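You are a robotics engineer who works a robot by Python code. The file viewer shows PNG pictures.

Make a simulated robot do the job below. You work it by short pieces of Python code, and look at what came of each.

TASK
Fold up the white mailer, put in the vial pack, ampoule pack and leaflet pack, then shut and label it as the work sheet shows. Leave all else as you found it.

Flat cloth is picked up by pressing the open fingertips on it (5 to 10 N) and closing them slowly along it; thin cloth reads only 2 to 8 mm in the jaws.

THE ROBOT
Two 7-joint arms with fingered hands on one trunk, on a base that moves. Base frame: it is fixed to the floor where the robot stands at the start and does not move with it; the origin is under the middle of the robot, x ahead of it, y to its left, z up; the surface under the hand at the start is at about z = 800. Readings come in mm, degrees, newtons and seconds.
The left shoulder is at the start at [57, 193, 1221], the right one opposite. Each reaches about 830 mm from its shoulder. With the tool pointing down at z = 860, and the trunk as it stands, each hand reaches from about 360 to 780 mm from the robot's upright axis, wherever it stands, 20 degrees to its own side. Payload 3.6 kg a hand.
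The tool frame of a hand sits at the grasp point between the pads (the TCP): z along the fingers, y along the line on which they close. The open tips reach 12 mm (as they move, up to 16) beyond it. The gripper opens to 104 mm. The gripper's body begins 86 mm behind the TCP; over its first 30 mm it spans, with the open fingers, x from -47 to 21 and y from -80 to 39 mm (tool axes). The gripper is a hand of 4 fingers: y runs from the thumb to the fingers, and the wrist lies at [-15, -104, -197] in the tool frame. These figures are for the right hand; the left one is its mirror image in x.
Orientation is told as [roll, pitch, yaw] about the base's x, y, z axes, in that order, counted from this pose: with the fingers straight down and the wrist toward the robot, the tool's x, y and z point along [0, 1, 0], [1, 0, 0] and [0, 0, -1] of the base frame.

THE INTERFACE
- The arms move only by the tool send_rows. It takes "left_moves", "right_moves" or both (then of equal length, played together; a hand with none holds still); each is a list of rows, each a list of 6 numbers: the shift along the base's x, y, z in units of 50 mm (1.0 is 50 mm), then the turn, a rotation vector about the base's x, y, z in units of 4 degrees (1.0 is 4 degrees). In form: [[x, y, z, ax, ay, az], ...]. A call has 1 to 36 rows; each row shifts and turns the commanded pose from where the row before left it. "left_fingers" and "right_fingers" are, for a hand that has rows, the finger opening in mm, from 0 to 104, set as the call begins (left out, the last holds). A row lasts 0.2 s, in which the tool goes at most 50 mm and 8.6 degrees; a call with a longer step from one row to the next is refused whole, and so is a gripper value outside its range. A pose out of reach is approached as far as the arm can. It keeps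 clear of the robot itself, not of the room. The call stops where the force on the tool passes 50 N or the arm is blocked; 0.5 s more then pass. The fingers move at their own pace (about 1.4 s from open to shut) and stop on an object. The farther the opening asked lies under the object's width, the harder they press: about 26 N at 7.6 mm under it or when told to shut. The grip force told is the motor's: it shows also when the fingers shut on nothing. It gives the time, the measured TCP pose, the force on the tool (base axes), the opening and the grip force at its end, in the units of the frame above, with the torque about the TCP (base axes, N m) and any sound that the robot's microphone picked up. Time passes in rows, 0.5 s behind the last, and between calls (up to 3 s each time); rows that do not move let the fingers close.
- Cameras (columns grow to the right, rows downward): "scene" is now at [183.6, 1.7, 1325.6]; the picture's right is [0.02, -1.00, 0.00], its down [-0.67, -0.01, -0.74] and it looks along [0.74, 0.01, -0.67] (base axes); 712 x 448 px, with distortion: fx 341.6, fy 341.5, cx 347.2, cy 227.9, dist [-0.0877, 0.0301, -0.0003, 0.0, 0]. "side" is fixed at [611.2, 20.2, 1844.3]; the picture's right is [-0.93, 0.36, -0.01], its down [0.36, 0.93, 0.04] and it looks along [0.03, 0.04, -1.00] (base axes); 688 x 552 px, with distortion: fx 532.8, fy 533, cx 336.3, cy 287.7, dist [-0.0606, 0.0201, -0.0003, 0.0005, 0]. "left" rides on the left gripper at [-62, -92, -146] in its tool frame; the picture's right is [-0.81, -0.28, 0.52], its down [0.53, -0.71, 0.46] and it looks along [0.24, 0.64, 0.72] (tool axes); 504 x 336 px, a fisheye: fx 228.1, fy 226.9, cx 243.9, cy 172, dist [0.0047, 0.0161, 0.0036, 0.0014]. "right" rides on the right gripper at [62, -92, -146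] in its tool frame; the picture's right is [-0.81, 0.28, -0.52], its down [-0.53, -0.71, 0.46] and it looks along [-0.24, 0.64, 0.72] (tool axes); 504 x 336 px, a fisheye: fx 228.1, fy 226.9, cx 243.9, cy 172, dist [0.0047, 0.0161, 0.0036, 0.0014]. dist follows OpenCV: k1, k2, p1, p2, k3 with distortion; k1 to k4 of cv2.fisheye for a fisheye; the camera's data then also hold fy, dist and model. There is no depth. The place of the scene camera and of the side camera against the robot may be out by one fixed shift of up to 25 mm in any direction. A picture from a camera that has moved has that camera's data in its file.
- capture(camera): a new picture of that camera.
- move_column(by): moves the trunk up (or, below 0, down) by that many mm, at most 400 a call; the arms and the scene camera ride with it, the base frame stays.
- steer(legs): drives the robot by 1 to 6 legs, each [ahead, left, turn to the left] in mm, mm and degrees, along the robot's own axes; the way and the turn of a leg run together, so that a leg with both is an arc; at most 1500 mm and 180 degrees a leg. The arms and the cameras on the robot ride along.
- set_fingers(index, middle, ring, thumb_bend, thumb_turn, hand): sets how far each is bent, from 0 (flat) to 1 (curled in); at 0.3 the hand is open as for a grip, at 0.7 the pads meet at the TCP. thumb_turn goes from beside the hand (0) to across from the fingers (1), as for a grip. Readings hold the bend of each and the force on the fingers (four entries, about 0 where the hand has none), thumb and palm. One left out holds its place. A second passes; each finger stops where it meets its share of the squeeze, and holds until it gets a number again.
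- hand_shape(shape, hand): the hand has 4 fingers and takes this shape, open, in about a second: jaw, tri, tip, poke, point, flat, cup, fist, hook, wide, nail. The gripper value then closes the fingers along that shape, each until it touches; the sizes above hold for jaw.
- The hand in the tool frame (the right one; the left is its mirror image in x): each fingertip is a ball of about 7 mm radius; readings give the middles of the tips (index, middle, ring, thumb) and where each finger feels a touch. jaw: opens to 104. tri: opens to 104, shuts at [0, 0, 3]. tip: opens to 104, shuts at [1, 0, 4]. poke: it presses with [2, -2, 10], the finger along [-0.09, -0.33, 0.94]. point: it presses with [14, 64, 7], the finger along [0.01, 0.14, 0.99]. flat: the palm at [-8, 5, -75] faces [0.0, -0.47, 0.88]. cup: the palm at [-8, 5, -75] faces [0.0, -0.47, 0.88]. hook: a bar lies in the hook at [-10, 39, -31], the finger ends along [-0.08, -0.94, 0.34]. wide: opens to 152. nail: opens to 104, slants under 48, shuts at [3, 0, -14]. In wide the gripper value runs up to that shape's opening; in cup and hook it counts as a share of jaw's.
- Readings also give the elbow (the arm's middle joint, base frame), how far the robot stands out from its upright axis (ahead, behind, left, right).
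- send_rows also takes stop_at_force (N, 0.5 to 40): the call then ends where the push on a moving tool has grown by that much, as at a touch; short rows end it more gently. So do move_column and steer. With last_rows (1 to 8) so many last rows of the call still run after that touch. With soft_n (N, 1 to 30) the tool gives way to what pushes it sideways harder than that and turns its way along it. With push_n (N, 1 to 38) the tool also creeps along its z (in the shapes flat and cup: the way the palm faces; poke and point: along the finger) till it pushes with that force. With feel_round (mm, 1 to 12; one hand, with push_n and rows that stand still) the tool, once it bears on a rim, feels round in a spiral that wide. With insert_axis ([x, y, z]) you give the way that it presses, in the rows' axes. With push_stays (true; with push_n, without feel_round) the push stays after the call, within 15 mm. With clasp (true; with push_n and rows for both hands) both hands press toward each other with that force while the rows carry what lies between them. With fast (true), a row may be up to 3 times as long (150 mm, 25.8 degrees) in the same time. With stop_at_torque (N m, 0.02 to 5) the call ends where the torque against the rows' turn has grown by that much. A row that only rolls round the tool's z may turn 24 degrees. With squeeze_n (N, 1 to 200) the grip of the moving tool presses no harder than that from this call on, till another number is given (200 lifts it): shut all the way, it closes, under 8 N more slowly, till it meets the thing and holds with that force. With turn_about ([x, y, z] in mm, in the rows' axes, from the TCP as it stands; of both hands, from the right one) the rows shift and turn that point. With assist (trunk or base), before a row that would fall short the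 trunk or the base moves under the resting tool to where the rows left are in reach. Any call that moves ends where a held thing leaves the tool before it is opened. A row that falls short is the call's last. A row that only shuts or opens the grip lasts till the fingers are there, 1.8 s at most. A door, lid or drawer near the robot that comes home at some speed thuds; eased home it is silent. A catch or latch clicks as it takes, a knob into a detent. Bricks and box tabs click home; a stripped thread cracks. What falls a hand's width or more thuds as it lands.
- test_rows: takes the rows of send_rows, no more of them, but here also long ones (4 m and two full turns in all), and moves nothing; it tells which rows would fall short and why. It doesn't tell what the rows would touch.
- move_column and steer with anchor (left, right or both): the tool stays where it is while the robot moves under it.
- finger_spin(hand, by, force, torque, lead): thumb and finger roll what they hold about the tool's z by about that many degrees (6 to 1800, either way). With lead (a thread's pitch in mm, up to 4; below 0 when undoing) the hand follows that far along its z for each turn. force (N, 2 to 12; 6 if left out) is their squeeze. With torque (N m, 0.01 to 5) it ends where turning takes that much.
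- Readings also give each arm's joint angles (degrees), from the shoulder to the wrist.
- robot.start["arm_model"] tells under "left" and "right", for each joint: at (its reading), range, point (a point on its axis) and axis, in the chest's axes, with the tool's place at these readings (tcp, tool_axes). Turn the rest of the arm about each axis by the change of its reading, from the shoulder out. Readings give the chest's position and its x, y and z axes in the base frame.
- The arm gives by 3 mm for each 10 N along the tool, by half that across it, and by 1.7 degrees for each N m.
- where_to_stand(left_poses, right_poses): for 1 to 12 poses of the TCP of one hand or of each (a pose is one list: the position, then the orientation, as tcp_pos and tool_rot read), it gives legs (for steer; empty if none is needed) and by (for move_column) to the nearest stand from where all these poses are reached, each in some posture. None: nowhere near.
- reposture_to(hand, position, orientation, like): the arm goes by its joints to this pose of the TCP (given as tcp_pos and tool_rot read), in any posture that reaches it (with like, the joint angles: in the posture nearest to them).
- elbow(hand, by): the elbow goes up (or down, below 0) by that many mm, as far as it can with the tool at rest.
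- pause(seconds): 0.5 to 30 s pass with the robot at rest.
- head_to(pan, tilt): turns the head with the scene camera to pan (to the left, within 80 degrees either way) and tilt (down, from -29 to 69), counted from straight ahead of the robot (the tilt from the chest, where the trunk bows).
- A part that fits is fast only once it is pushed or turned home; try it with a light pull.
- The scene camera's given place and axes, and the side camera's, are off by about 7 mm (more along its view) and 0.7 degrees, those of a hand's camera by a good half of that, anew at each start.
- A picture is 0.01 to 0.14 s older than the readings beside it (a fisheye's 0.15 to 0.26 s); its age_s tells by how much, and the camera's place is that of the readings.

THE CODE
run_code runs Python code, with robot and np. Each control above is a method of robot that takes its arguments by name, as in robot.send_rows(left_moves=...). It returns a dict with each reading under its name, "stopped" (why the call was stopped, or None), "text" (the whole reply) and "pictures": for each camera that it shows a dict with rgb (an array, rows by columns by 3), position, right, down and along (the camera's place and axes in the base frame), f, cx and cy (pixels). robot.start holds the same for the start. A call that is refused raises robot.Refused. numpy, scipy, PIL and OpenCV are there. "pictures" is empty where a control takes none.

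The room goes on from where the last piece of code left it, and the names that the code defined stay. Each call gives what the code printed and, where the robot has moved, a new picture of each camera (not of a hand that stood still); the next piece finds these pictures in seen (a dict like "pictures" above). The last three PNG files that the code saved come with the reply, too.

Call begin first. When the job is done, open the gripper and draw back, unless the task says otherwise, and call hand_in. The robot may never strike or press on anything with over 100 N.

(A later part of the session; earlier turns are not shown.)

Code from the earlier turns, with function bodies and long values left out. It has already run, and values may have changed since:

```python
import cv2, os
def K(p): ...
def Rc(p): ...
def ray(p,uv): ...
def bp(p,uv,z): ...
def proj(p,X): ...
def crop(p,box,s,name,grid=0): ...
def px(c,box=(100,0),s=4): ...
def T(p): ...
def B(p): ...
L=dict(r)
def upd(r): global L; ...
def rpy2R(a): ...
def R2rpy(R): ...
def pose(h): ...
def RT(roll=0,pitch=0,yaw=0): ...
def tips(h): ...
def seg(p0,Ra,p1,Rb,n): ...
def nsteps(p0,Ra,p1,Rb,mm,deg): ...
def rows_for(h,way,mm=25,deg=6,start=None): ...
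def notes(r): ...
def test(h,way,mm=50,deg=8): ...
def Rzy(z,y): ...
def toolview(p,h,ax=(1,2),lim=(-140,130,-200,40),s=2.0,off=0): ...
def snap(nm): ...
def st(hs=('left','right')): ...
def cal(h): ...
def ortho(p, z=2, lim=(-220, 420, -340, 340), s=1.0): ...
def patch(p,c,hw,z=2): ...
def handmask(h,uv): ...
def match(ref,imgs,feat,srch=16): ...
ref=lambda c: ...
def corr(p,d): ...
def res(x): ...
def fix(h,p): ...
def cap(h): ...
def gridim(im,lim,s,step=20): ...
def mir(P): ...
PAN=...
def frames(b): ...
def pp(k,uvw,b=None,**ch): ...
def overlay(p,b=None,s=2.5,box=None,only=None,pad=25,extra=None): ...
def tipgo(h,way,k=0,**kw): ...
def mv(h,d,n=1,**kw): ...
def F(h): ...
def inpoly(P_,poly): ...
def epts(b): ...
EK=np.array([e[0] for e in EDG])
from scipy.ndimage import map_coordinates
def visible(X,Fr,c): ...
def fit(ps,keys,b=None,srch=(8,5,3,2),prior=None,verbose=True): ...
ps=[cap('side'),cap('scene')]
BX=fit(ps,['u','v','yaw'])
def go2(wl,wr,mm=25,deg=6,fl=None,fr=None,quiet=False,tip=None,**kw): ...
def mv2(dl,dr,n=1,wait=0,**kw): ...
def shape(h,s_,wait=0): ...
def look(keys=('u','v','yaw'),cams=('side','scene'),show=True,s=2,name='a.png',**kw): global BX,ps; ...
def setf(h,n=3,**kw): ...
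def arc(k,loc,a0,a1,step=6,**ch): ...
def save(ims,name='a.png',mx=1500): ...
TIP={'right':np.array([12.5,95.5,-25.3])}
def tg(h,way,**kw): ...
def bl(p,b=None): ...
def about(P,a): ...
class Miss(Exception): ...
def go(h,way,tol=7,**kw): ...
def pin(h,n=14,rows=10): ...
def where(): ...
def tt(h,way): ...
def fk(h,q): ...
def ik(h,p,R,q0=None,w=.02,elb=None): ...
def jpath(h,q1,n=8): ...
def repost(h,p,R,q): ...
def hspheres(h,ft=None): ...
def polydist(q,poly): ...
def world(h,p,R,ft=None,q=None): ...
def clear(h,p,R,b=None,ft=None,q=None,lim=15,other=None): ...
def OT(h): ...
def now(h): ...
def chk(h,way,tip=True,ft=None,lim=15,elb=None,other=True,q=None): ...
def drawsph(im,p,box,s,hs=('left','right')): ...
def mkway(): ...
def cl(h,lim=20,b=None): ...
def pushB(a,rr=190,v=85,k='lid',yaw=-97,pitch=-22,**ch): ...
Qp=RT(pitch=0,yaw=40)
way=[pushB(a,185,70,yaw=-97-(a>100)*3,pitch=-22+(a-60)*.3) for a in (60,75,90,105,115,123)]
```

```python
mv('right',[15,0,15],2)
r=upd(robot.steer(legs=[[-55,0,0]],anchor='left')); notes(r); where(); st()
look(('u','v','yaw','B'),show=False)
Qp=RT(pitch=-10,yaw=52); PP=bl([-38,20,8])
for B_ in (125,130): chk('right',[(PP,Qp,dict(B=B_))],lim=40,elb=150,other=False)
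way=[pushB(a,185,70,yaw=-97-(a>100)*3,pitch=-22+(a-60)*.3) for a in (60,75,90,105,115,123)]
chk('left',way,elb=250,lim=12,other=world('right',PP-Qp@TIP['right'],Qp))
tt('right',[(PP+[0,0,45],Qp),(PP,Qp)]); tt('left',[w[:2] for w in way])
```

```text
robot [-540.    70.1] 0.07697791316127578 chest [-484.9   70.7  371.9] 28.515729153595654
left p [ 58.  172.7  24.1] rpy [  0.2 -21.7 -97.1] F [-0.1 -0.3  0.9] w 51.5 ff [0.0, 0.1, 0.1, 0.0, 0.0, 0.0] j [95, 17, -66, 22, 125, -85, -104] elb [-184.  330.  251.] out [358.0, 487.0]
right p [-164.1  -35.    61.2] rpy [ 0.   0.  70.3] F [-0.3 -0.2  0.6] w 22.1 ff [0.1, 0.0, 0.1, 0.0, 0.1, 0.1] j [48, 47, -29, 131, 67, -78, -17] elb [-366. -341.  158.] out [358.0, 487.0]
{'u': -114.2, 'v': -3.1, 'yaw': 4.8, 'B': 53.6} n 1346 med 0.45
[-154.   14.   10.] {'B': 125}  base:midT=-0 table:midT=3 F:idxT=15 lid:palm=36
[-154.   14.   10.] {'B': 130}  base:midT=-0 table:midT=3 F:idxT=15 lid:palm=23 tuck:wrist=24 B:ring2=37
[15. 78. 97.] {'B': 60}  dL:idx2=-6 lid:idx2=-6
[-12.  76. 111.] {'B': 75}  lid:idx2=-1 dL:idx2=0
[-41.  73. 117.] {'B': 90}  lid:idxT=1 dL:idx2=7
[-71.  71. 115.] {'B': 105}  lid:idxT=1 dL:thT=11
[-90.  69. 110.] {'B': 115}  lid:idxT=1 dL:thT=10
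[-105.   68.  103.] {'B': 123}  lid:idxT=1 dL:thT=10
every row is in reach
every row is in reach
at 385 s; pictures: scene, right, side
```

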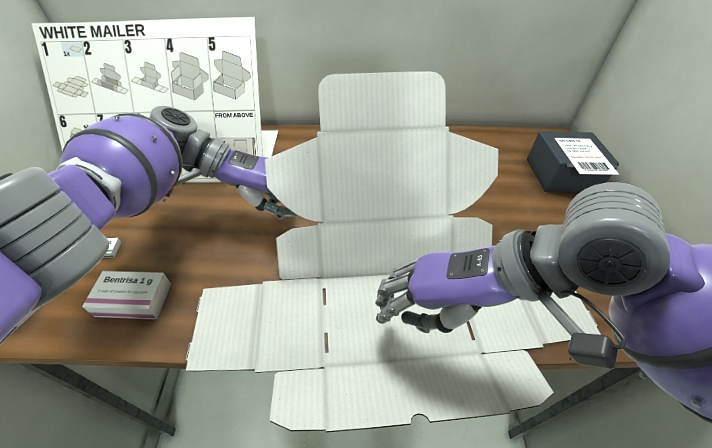

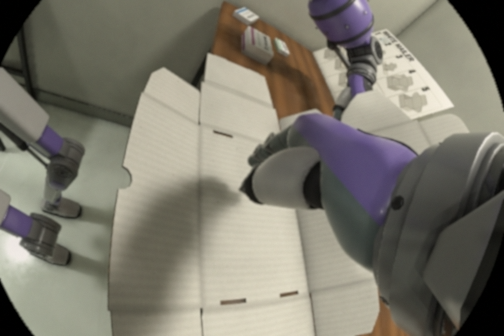

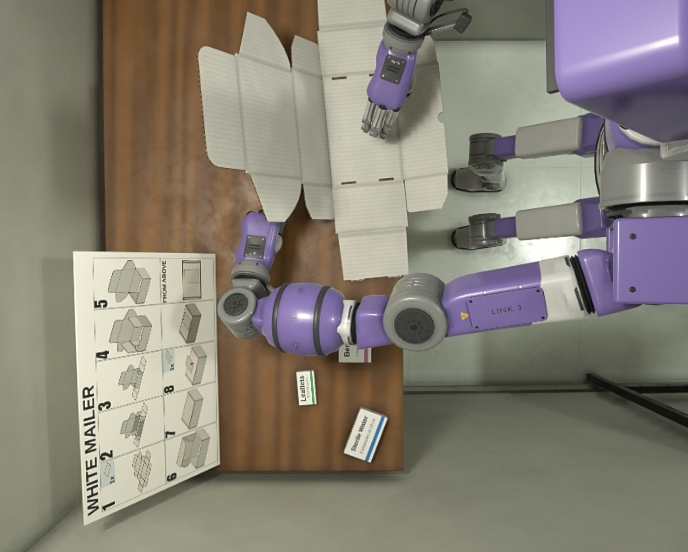

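```python
PP=bl([-38,35,8])
tg('right',[(PP+[0,0,45],Qp),(PP+[0,0,5],Qp)],mm=10,quiet=True); pin('right',18)
def pB(a): return pushB(a,185,60,yaw=-97-min(4,max(0,a-80)*.2),pitch=-22+(a-60)*.3)
for a in (60,75,90,102,114):
    tg('left',[pB(a)[:2]],mm=6,quiet=True); print(a,tips('left')[0],F('left'),L['left_finger forces'][:2],F('right'))
BX.update(B=112,lid=4); look(('u','v','yaw','B','lid'),cams=('side','scene','right'),s=1.5)
```

```text
right p [-196.3   -6.9   -0.4] rpy [ -0.5 -12.3  52. ] F [-4.9 -5.1 16.6] w 22.2 ff [0.1, 16.3, 0.0, 0.0, 0.0, 0.1] j [20, 45, -26, 137, 38, -53, -4] elb [-471. -331.  133.] out [357.0, 479.0]
[-165.2   42.8    9.9 -151.6   32.4    8.8 -186.5   16.5   24.5]
60 [17.  67.8 95.2] [0.2 0.6 0. ] [0.5, 0.0] [-4.2 -4.9 16.2]
75 [-11.5  64.1 117.9] [0.9 0.7 0.6] [0.7, 0.1] [-4.1 -4.8 15.7]
90 [-46.2  62.1 117.7] [1.2 0.6 0.9] [1.6, 0.0] [-4.7 -4.4 16.7]
102 [-56.7  62.6 112.1] [ 1.8  0.4 -0.7] [1.0, 0.0] [-4.3 -4.7 16. ]
left p [-35.1 148.2  76. ] rpy [  -0.3   -9.3 -100.9] F [ 1.1 -0.2  0.8] w 50.3 ff [1.2, 0.0, 0.1, 0.0, 0.0, 0.1] j [94, 39, -72, 83, 114, -69, -69] elb [-233.  444.  264.] out [444.0, 479.0]
STOPPED stopped in row 2 (left hand): the held thing left the tool; the commanded pose is now the measured one
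Traceback (most recent call last):
  File "code48", line 6, in <module>
    tg('left',[pB(a)[:2]],mm=6,quiet=True); print(a,tips('left')[0],F('left'),L['left_finger forces'][:2],F('right'))
    ~~^^^^^^^^^^^^^^^^^^^^^^^^^^^^^^^^^^^^
  File "code27", line 7, in tg
    return go(h,w,**kw)
  File "code29", line 11, in go
    if e>tol or a>4 or r['stopped']: st(h); raise Miss(f'{h} missed by {e:.1f} mm {a:.1f} deg {r["stopped"]}')
                                            ^^^^^^^^^^^^^^^^^^^^^^^^^^^^^^^^^^^^^^^^^^^^^^^^^^^^^^^^^^^^^^^^^^
Miss: left missed by 22.5 mm 3.5 deg stopped in row 2 (left hand): the held thing left the tool; the commanded pose is now the measured one
at 398 s; pictures: scene, right, left, side
```

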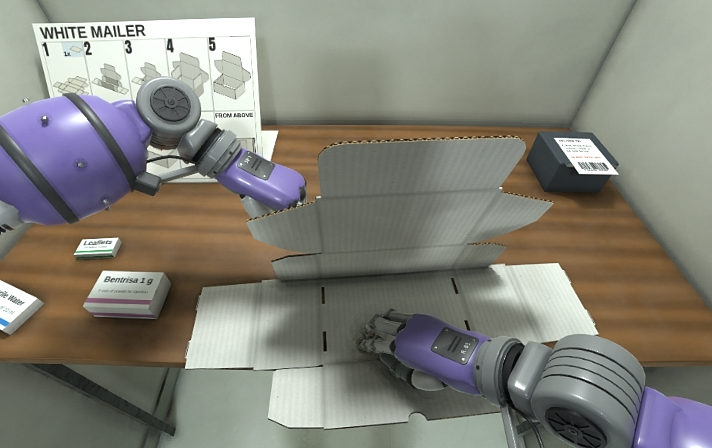

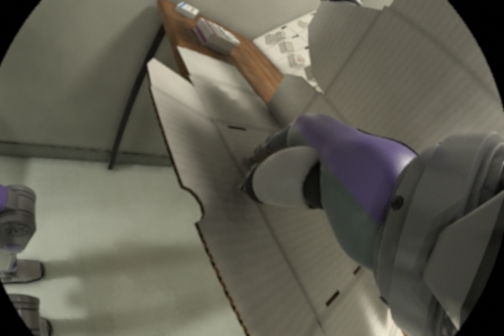

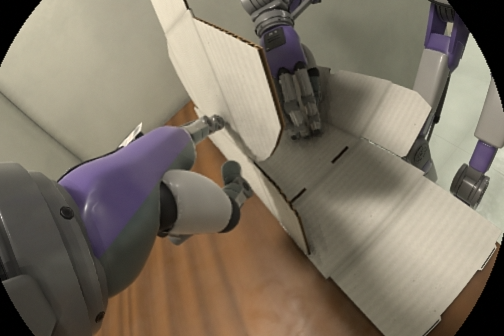

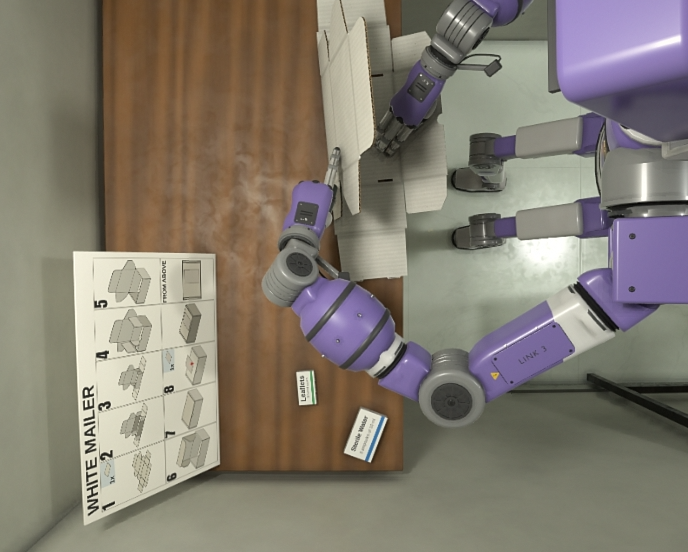

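```python
for i in range(3):
    upd(robot.pause(seconds=.5)); print(tips('left')[0],pose('left')[0],R2rpy(pose('left')[1]),L['left_fingertips'][0],L['left_finger forces'],L['left_grip_force'])
BX.update(B=103,lid=4); look(('u','v','yaw','B','lid'),cams=('side','scene','left'),s=1.5)
```

```text
[-71.1  61.1 118.9] [-35.  148.4  75.6] [  -0.2   -9.2 -100.9] [-19.0, 98.3, -27.9] [1.3, 0.0, 0.0, 0.0, 0.0, 0.0] 0.6
[-53.8  62.6 112.2] [-35.3 148.8  75.6] [  -0.2   -9.3 -101. ] [-1.8, 92.9, -21.9] [0.4, 0.0, 0.1, 0.1, 0.5, 0.0] 0.1
[-70.1  59.7 122.3] [-35.  148.4  75.6] [  -0.2   -9.2 -100.9] [-17.8, 100.0, -31.0] [1.1, 0.1, 0.1, 0.1, 0.0, 0.0] 1.1
{'u': -112.7, 'v': -0.6, 'yaw': 4.8, 'B': 101.1, 'lid': 7.5} n 1013 med 0.5
at 401 s; pictures: scene, side, a.png
```

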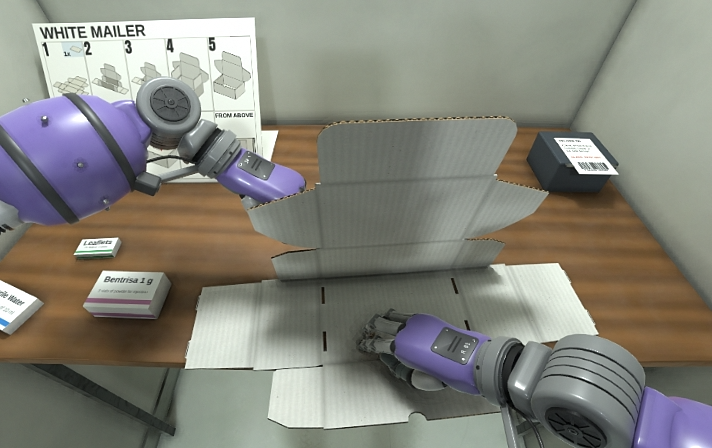

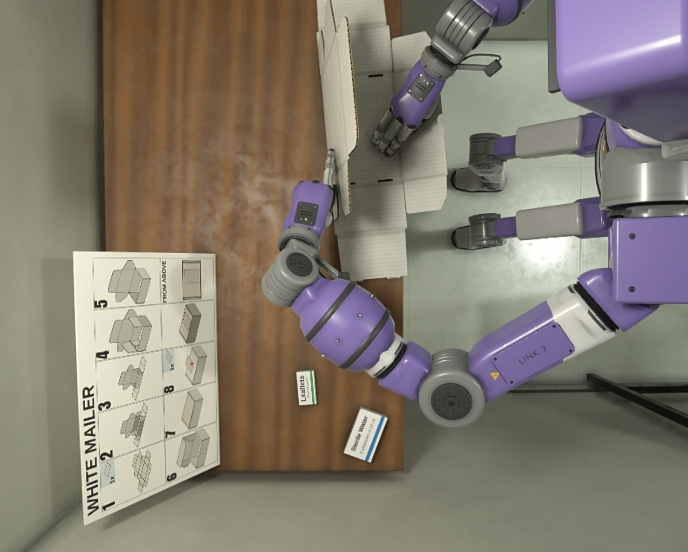

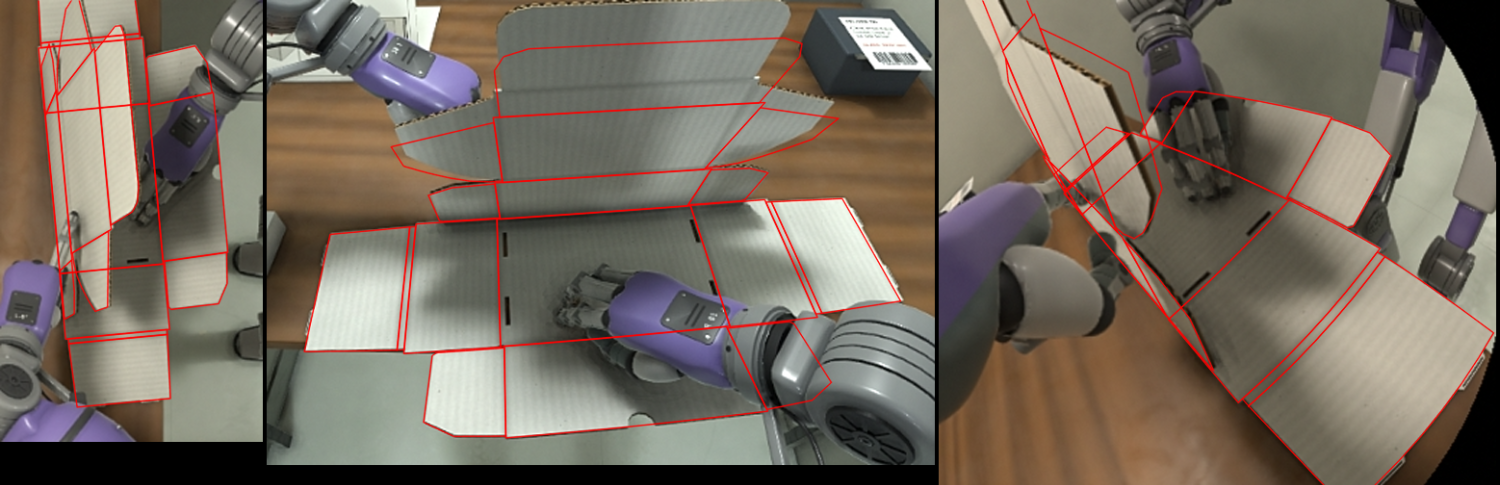

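```python
def tgs(h,way,tries=3,**kw):
    for i in range(tries):
        try: return tg(h,way,**kw)
        except Miss as e:
            if 'held thing' not in str(e): raise
            way=way[-1:]
def cycB(a):
    tgs('left',[pB(x)[:2] for x in (a-12,a-6,a)],mm=6,quiet=True); print(a,tips('left')[0],F('left'),F('right'))
    tgs('left',[pB(x)[:2] for x in (a-15,a-30,a-46)],mm=6,quiet=True); upd(robot.pause(seconds=1.5))
    BX.update(B=a-32,lid=0); look(('u','v','yaw','B','lid'),cams=('side','scene','left'),show=False); print(L['left_fingertips'][0],L['left_finger forces'][0])
cycB(115)
```

```text
115 [-89.1  59.3 111.7] [ 2.  -0.4  0.5] [-4.3 -5.1 17.3]
{'u': -112.2, 'v': -0.5, 'yaw': 4.8, 'B': 81.3, 'lid': -2.3} n 1183 med 0.5
[-11.3, 95.7, -23.6] 0.0
at 408 s; pictures: scene, left, side
```

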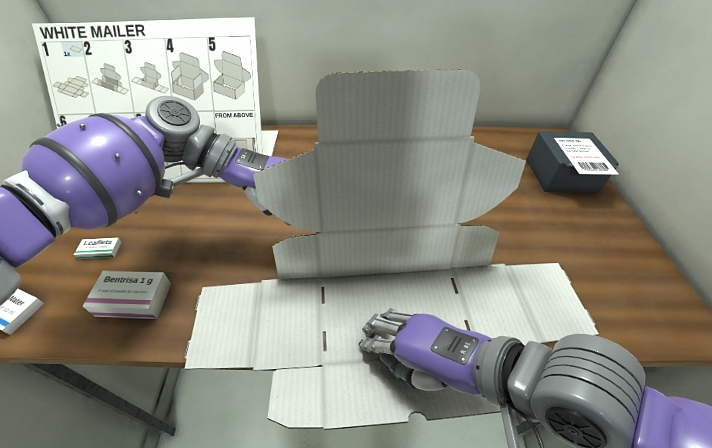

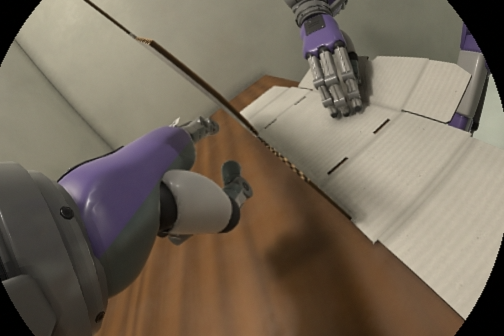

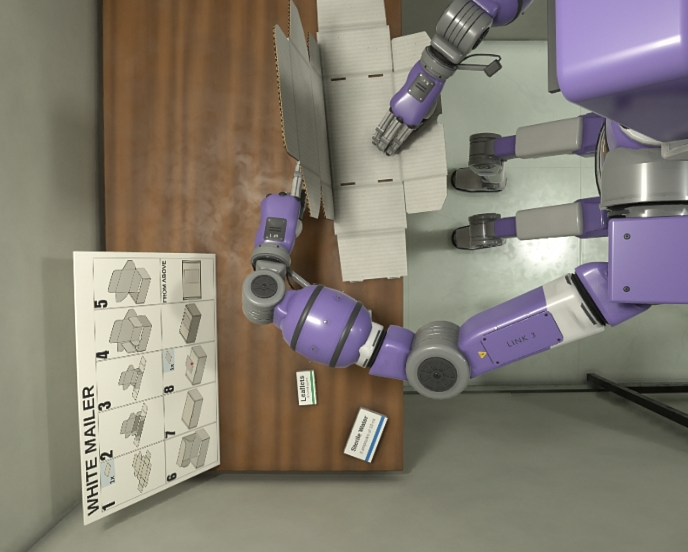

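```python
cycB(123)
save([overlay(p,s=1.6) for p in ps])
```

```text
123 [-100.7   62.9  101.2] [ 2.5 -0.5 -0.4] [-5.1 -5.2 15.9]
{'u': -112.3, 'v': -1.1, 'yaw': 4.8, 'B': 84.2, 'lid': 8.3} n 991 med 0.51
[-11.4, 95.9, -24.5] 0.1
at 417 s; pictures: scene, left, side, a.png
```

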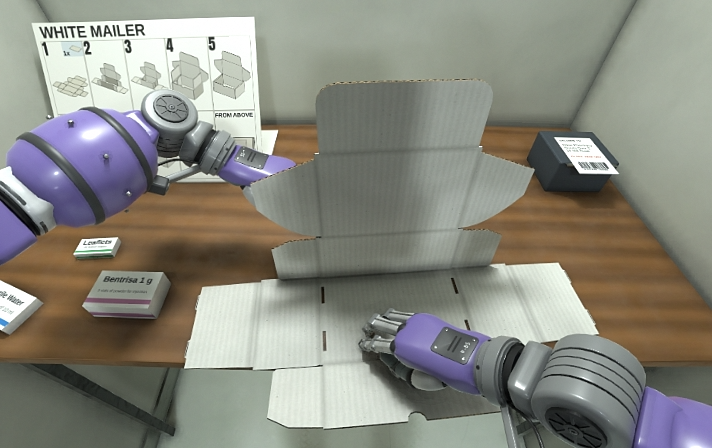

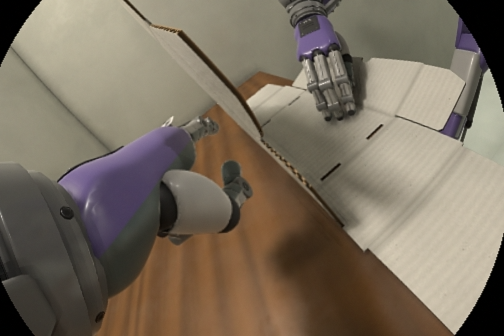

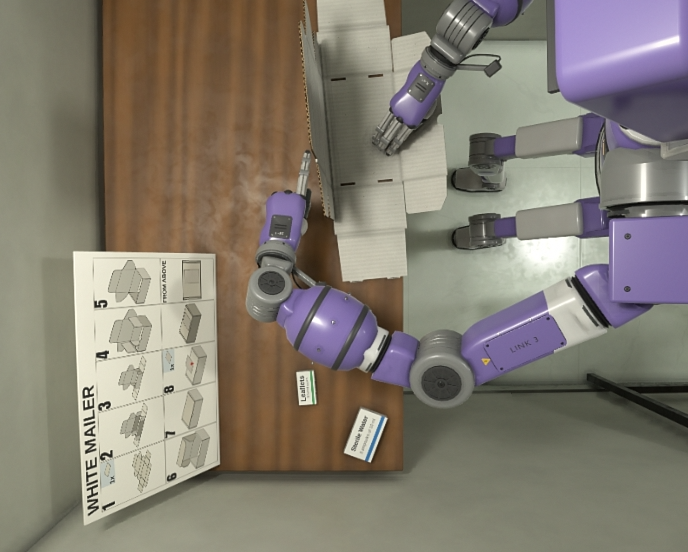

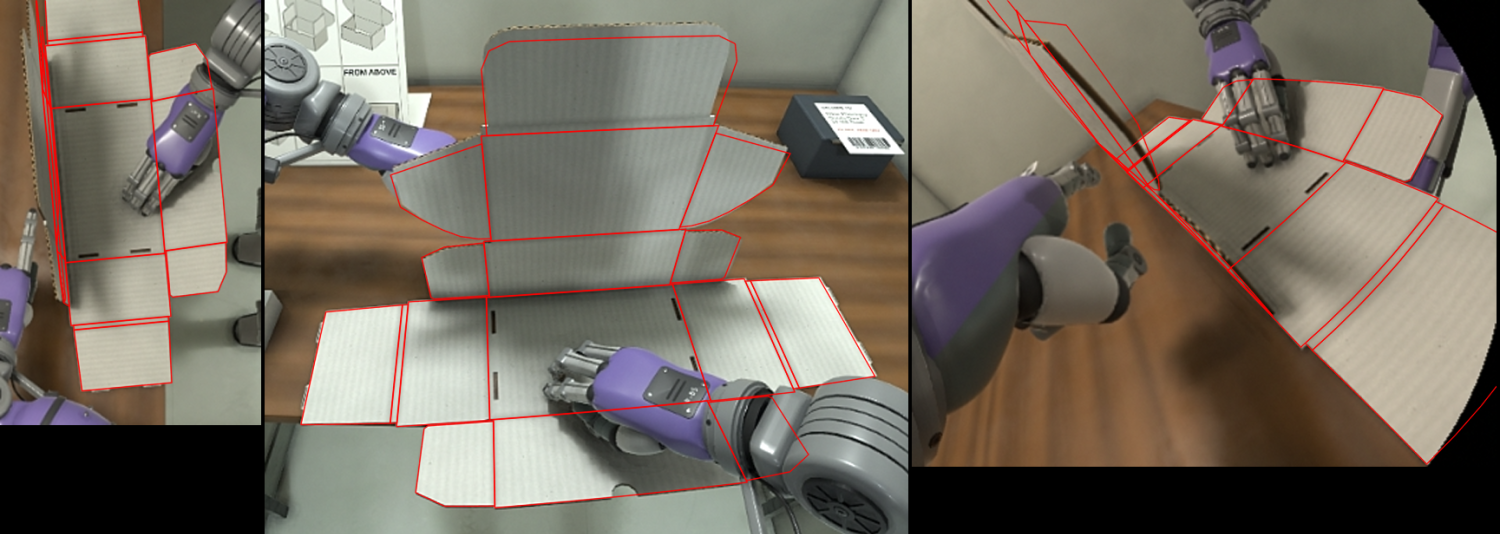

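```python
def desc(k):
    o=[k]
    for c,v in PAN.items():
        if v[0] in o: o.append(c)
    return o
def scan(ps,key,vals,b=None,top=3):
    b=dict(b or BX); G=[cv2.GaussianBlur(p['rgb'].astype(np.float32)[...,2],(0,0),.7) for p in ps]; sc=[]
    m=np.isin(EK,desc(key)) if key in PAN else np.ones(len(EK),bool)
    for v in vals:
        X,D,Fr=epts({**b,key:v}); X=X[m]; D=D[m]; t=0
        for p,g in zip(ps,G):
            uv=proj(p,B(X)); n=proj(p,B(X+D))-uv; ln=np.linalg.norm(n,axis=1); n=np.c_[-n[:,1],n[:,0]]/(ln[:,None]+1e-9)
            ok=visible(X,Fr,T(p['position']))&(uv[:,0]>3)&(uv[:,1]>3)&(uv[:,0]<g.shape[1]-3)&(uv[:,1]<g.shape[0]-3)
            I=[map_coordinates(g,(uv+n*s_).T[::-1],order=1,mode='nearest') for s_ in (-1.5,0,1.5)]
            t+=np.sqrt(np.minimum(np.abs(I[0]-I[1])+np.abs(I[1]-I[2]),60))[ok].sum()
        sc.append(t)
    sc=np.array(sc); pk=[i for i in np.argsort(-sc) if sc[i]>=sc[max(0,i-1):i+2].max()][:top]
    print('scan',key,[(round(float(vals[i]),1),int(sc[i])) for i in pk]); return float(vals[pk[0]])
BX.update(lid=0,dL=0); BX['B']=scan(ps,'B',np.arange(78,96,.5)); BX=fit(ps,['u','v','yaw','B','lid','tuck','dL'],srch=(3,2))
save([overlay(p,s=1.6) for p in ps])
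```

```text
scan B [(86.0, 4934), (90.5, 4656), (88.5, 4402)]
{'u': -112.3, 'v': -1.2, 'yaw': 4.8, 'B': 86.0, 'lid': -0.4, 'tuck': 1.3, 'dL': 0.1} n 1090 med 0.5
at 417 s; pictures: a.png
```

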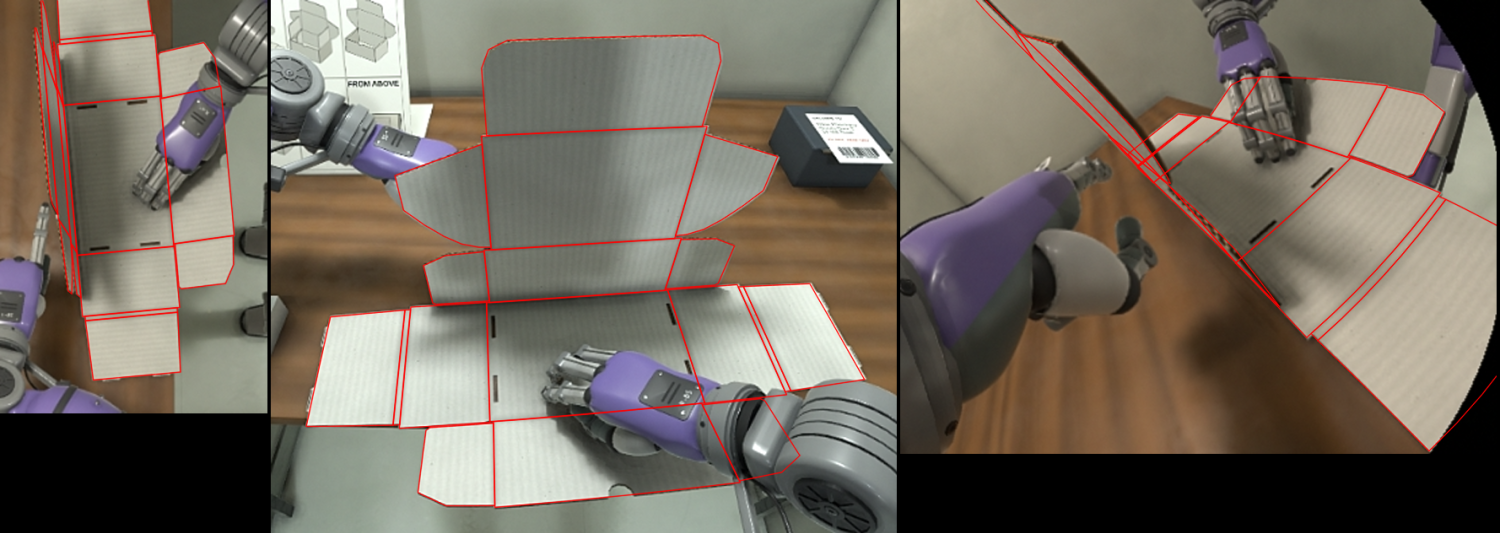

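```python
BX.update(lid=0,tuck=0,dL=0)
def cycB(a):
    tgs('left',[pB(x)[:2] for x in (90,105,a-6,a)],mm=6,quiet=True); print(a,tips('left')[0],F('left'),F('right'))
    tgs('left',[pB(x)[:2] for x in (a-15,a-30,a-48)],mm=6,quiet=True); upd(robot.pause(seconds=2))
    look((),cams=('side','scene','left'),show=False); BX['B']=scan(ps,'B',np.arange(80,96,.5)); BX.update(fit(ps,['u','v','yaw','B'],srch=(3,2)))
cycB(126)
```

```text
126 [-109.3   60.    97.3] [ 1.8 -0.6  0.6] [-3.9 -5.3 16.7]
scan B [(90.5, 6274), (84.0, 3559)]
{'u': -111.7, 'v': -0.7, 'yaw': 4.8, 'B': 90.3} n 1350 med 0.41
at 427 s; pictures: scene, left, side
```

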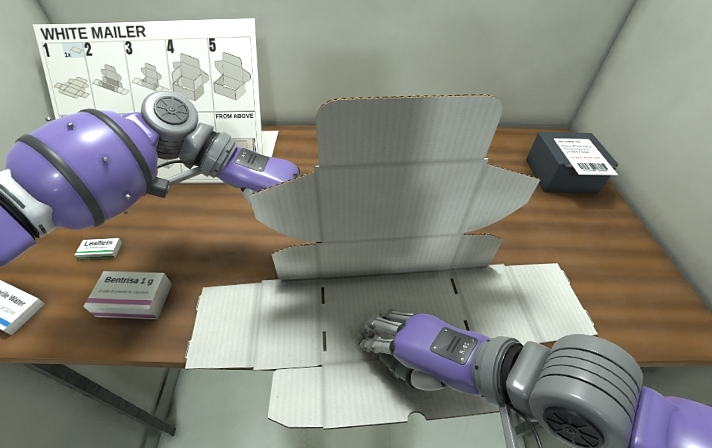

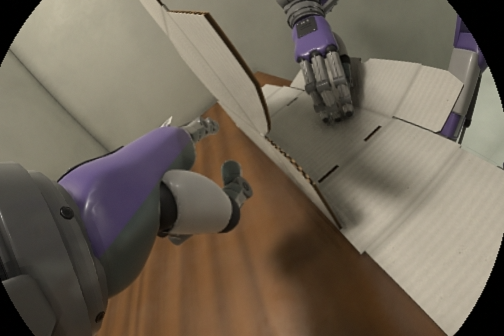

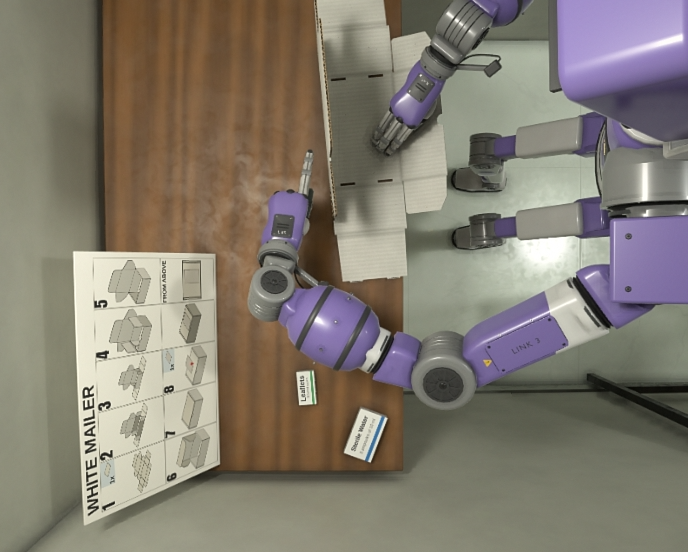

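```python
from scipy.optimize import minimize
def mind(h,p,R,bs,ft=None,skip=(),skips=(),sph=None,obs=False):
    n,P_,r_=sph or hspheres(h,ft); X=p+P_@R.T; m=1e9; n=np.array(n)
    for Fr in bs:
        for k in PAN:
            if k in skip: continue
            d=polydist((X-Fr[k][1])@Fr[k][0],PAN[k][1])-r_-1.3
            for kk,nn in skips:
                if kk==k: d[np.isin(n,nn)]=1e9
            m=min(m,d.min())
    return m
sp=hspheres('right'); bs=[frames({**BX,'F':a}) for a in (110,127)]
for v_ in (-60,-20,20):
    best=[]
    for u_ in (20,28,36,44):
        for y_ in (66,72,78,84,90):
            for pt in (-10,0,10):
                R=RT(pitch=pt,yaw=y_+BX['yaw']); best.append((round(mind('right',bl([u_,v_,8])-R@TIP['right'],R,bs,skip=('base','sR','iR','rR'),sph=sp),1),u_,y_,pt))
    print(v_,sorted(best)[::-1][:4])
```

```text
-60 [(np.float64(10.7), 20, 90, -10), (np.float64(9.8), 20, 90, 0), (np.float64(9.3), 28, 84, -10), (np.float64(8.3), 28, 78, 10)]
-20 [(np.float64(8.1), 28, 78, 10), (np.float64(7.7), 28, 84, -10), (np.float64(6.4), 36, 78, -10), (np.float64(6.2), 28, 84, 0)]
20 [(np.float64(8.1), 28, 78, 10), (np.float64(6.4), 36, 78, -10), (np.float64(5.7), 28, 84, -10), (np.float64(5.6), 20, 84, 10)]
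at 427 s; pictures: none, as the robot has not moved
```

```python
tg('left',[([5,215,125],RT(pitch=-15,yaw=-92)),([-110,215,140],RT(pitch=-10,yaw=-80))],mm=15)
tg('right',[([-165,0,60],None),([-175,-40,110],RT(pitch=-10,yaw=45))],mm=12)
r=upd(robot.steer(legs=[[-70,20,0]])); notes(r); where()
shape('left','jaw',.5); setf('left',n=1,thumb_bend=1.0); setf('left',n=1,thumb_bend=1.0)
shape('right','point',1); setf('right',index=0.0)
TIP['left']=np.array(L['left_fingertips'][1]); TIP['right']=np.array(L['right_fingertips'][0])
look(('u','v','yaw','B','F'),show=False)
Qp=RT(pitch=-10,yaw=-87+BX['yaw']); PP=bl([22,60,8])
chk('left',[(PP+[-20,60,100],Qp),(PP+[0,0,50],Qp),(PP,Qp,dict(F=127))],lim=25); tt('left',[(PP+[-20,60,100],Qp),(PP+[0,0,50],Qp),(PP,Qp)])
def pF(a,r_=-140,v=50): return (pp('F',[r_,v,-9],F=a),RT(pitch=-25+max(0,a-90)*.3,yaw=35),dict(F=a))
way=[([-295,20,75],RT(pitch=-25,yaw=35)),([-295,20,10],RT(pitch=-25,yaw=35))]+[pF(a) for a in (12,40,70,100,125)]
chk('right',way,other=world('left',PP-Qp@TIP['left'],Qp),elb=170); tt('right',[w[:2] for w in way])
```

```text
left p [-115.   307.4   98.7] rpy [  0.   -9.9 -80. ] F [0.1 0.6 0.2] w 51.1 ff [0.0, 0.1, 0.0, 0.1, 0.0, 0.1] j [80, 76, -62, 108, 121, -57, -65] elb [-385.  563.  316.] out [558.0, 478.0]
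right p [-206.5  -36.8   38.3] rpy [ 0.1 -9.8 52. ] F [-1.1  0.4  0.3] w 22.1 ff [0.0, 0.1, 0.1, 0.0, 0.1, 0.0] j [19, 54, -19, 144, 46, -56, 0] elb [-470. -367.  171.] out [558.0, 513.0]
right p [-206.5  -36.8   38.3] rpy [ 0.1 -9.8 52. ] F [-1.1  0.4  0.3] w 22.1 ff [0.0, 0.1, 0.1, 0.0, 0.1, 0.0] j [19, 54, -19, 144, 46, -56, 0] elb [-470. -367.  171.] out [558.0, 513.0]
Traceback (most recent call last):
  File "code55", line 3, in <module>
    tg('right',[([-165,0,60],None),([-175,-40,110],RT(pitch=-10,yaw=45))],mm=12)
    ~~^^^^^^^^^^^^^^^^^^^^^^^^^^^^^^^^^^^^^^^^^^^^^^^^^^^^^^^^^^^^^^^^^^^^^^^^^^
  File "code27", line 7, in tg
    return go(h,w,**kw)
  File "code29", line 11, in go
    if e>tol or a>4 or r['stopped']: st(h); raise Miss(f'{h} missed by {e:.1f} mm {a:.1f} deg {r["stopped"]}')
                                            ^^^^^^^^^^^^^^^^^^^^^^^^^^^^^^^^^^^^^^^^^^^^^^^^^^^^^^^^^^^^^^^^^^
Miss: right missed by 76.7 mm 7.0 deg None
at 433 s; pictures: scene, right, left, side
```

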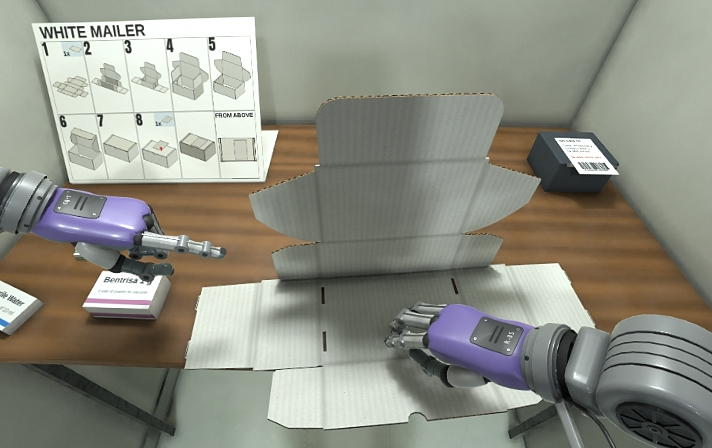

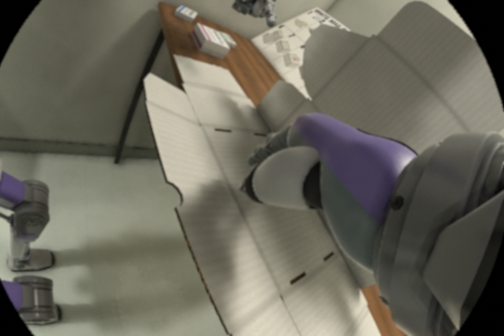

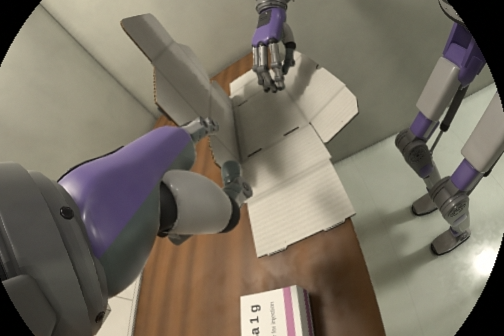

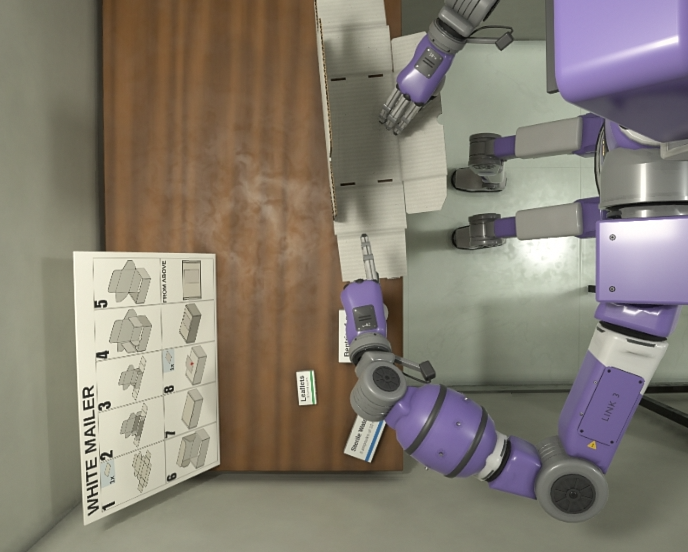

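```python
r=upd(robot.move_column(by=50)); notes(r); st()
r=upd(robot.steer(legs=[[-60,20,0]])); notes(r); where(); st()
shape('left','jaw',.5); setf('left',n=1,thumb_bend=1.0); setf('left',n=1,thumb_bend=1.0)
shape('right','point',1); setf('right',index=0.0)
TIP['left']=np.array(L['left_fingertips'][1]); TIP['right']=np.array(L['right_fingertips'][0])
look(('u','v','yaw','B','F'),show=False)
Qp=RT(pitch=-10,yaw=-87+BX['yaw']); PP=bl([22,60,8])
chk('left',[(PP+[-20,60,100],Qp),(PP+[0,0,50],Qp),(PP,Qp,dict(F=127))],lim=25); tt('left',[(PP+[-20,60,100],Qp),(PP+[0,0,50],Qp),(PP,Qp)])
def pF(a,r_=-140,v=50): return (pp('F',[r_,v,-9],F=a),RT(pitch=-25+max(0,a-90)*.3,yaw=35),dict(F=a))
way=[([-295,20,75],RT(pitch=-25,yaw=35)),([-295,20,10],RT(pitch=-25,yaw=35))]+[pF(a) for a in (12,40,70,100,125)]
chk('right',way,other=world('left',PP-Qp@TIP['left'],Qp),elb=170); tt('right',[w[:2] for w in way])
```

```text
left p [-112.4  307.2  148.1] rpy [ -0.  -10.3 -79.9] F [ 0.4  0.1 -0.6] w 51.1 ff [0.0, 0.1, 0.0, 0.1, 0.0, 0.0] j [51, 65, -29, 105, 109, -70, -60] elb [-393.  546.  301.] out [545.0, 526.0]
right p [-206.3  -38.3   86.9] rpy [ 0.  -9.9 52.1] F [-0.2  0.3  1. ] w 22.1 ff [0.0, 0.0, 0.1, 0.0, 0.1, 0.0] j [22, 59, -28, 141, 45, -51, 5] elb [-459. -382.  242.] out [545.0, 526.0]
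robot [-603.2   93. ] 0.07697791316127578 chest [-558.3   91.2  425.8] 23.62819987075569
left p [-173.3  327.   149. ] rpy [ -0.4 -10.  -80. ] F [-0.3 -0.2  0. ] w 51.1 ff [0.0, 0.0, 0.0, 0.0, 0.0, 0.0] j [52, 65, -29, 105, 109, -70, -60] elb [-452.  561.  303.] out [544.0, 526.0]
right p [-265.1  -17.1   86.8] rpy [ 0.  -9.9 52.1] F [-0.7 -0.1  1. ] w 22.1 ff [0.0, 0.0, 0.0, 0.0, 0.0, 0.0] j [22, 58, -28, 141, 45, -52, 5] elb [-519. -359.  241.] out [544.0, 526.0]
left [0.3, 0.3, 0.3, 1.0, 0.8] [[-6.1, 58.8, 3.0], [11.1, 58.4, 3.9], [27.4, 59.9, 0.0], [-7.1, 28.2, -23.4]]
left [0.3, 0.3, 0.3, 1.0, 0.8] [[-6.1, 58.8, 3.0], [11.1, 58.4, 3.9], [27.4, 59.9, 0.0], [-6.5, 28.1, -18.4]]
right [0.0, 1.0, 1.0, 0.99, 0.87] [[12.8, 96.0, -26.0], [-10.6, -7.3, -57.1], [-25.0, -8.6, -63.3], [18.1, 31.0, -27.2]]
{'u': -111.4, 'v': -0.6, 'yaw': 4.8, 'B': 90.3, 'F': 19.0} n 1070 med 0.39
[-114.  121.  110.]   
[-94.  61.  60.]   dL:palm=13 lid:palm=16 B:ring2=21
[-94.  61.  10.] {'F': 127}  base:midT=-1 table:midT=3 eFL:th1=8 F:palm=11 eBL:palm=13 dL:palm=14 B:palm=14 lid:palm=16 sL:th3=19
every row is in reach
[-295   20   75]   
[-295   20   10]   
[-255.   38.    8.] {'F': 12}  F:idx3=-6
[-244.   39.   40.] {'F': 40}  F:idx3=-4
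[-218.   41.   65.] {'F': 70}  F:idxT=0
[-182.   44.   72.] {'F': 100}  F:idxT=0
[-153.   46.   65.] {'F': 125}  F:idxT=0
every row is in reach
at 448 s; pictures: scene, right, left, side
```

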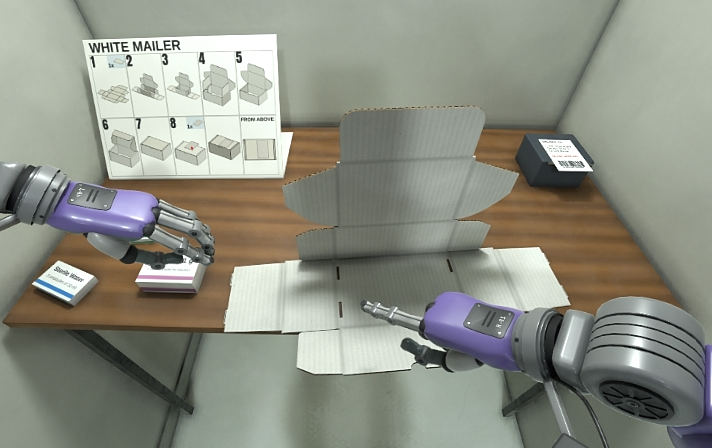

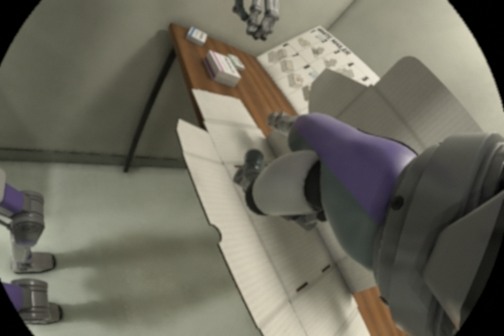

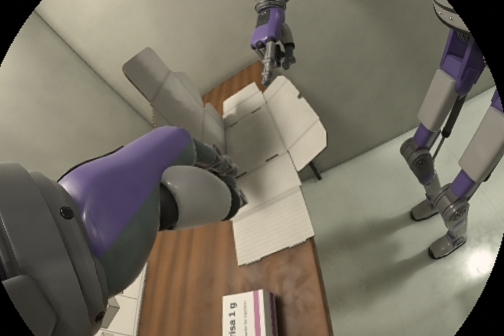

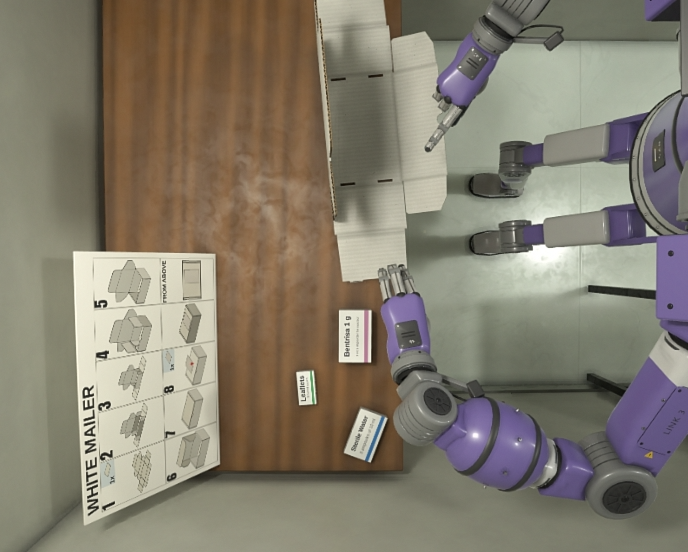

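```python
tg('right',[w[:2] for w in way[:2]],mm=15)
tg('left',[(PP+[-20,60,100],Qp),(PP+[0,0,50],Qp)],quiet=True); tg('left',[(PP+[0,0,5],Qp)],mm=10,quiet=True); pin('left',20)
for seq in [(12,20,30,40),(50,60,70),(80,90,100),(110,118)]:
    tgs('right',[pF(a)[:2] for a in seq],mm=6,quiet=True); print(seq[-1],tips('right')[0],L['right_fingertips'][0],F('right'),F('left'))
    if np.linalg.norm(F('right'))>8: raise Miss('force')
tgs('right',[pF(a)[:2] for a in (105,90,70)],mm=8); upd(robot.pause(seconds=1))
look((),cams=('side','scene','left'),show=False); BX['F']=scan(ps,'F',np.arange(70,100,.5)); BX.update(fit(ps,['u','v','yaw','B','F'],srch=(3,2)))
save([overlay(p,s=1.6) for p in ps])
```

```text
right p [-349.3  -34.7  -54.1] rpy [ -0.  -25.1  34.9] F [-0.4 -0.1 -0.1] w 51.7 ff [0.1, 0.0, 0.0, 0.0, 0.0, 0.0] j [-22, 39, -18, 122, 5, -4, 8] elb [-696. -291.  222.] out [545.0, 457.0]
left p [-110.8  113.8   -1. ] rpy [  0.4 -12.8 -82.2] F [-3.2  7.  19. ] w 22.3 ff [0.6, 18.2, 0.0, 0.1, 0.1, 0.0] j [58, 27, -47, 81, 83, -58, -60] elb [-363.  408.  190.] out [396.0, 457.0]
[-109.    55.5    9.1  -93.    56.9   10.6 -114.2   89.7   23.1]
40 [-245.3   39.7   36.1] [13.4, 94.2, -21.8] [-1.8 -1.2 -1.3] [-2.2  6.6 18.1]
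70 [-219.2   41.3   61.9] [14.9, 94.3, -21.6] [-1.8 -1.1 -1.9] [ 0.4  3.8 17.6]
100 [-180.3   41.4   65.3] [9.0, 91.9, -19.6] [-2.3 -0.9 -0.1] [ 0.8  4.8 19. ]
118 [-163.9   53.5   76.1] [20.9, 100.5, -32.6] [-2.6 -0.7  0.9] [ 0.7  4.  18.5]
right p [-271.2  -15.    -1.2] rpy [  0.  -24.5  34.9] F [ 0.6  0.  -0.3] w 50.5 ff [0.0, 0.0, 0.0, 0.0, 0.0, 0.1] j [-5, 42, -22, 128, 11, -23, 12] elb [-631. -300.  195.] out [394.0, 467.0]
scan F [(76.5, 2127), (91.0, 1673), (94.0, 1666)]
{'u': -110.1, 'v': -5.0, 'yaw': 5.5, 'B': 90.5, 'F': 76.4} n 1127 med 0.46
at 471 s; pictures: scene, right, left, side, a.png
```

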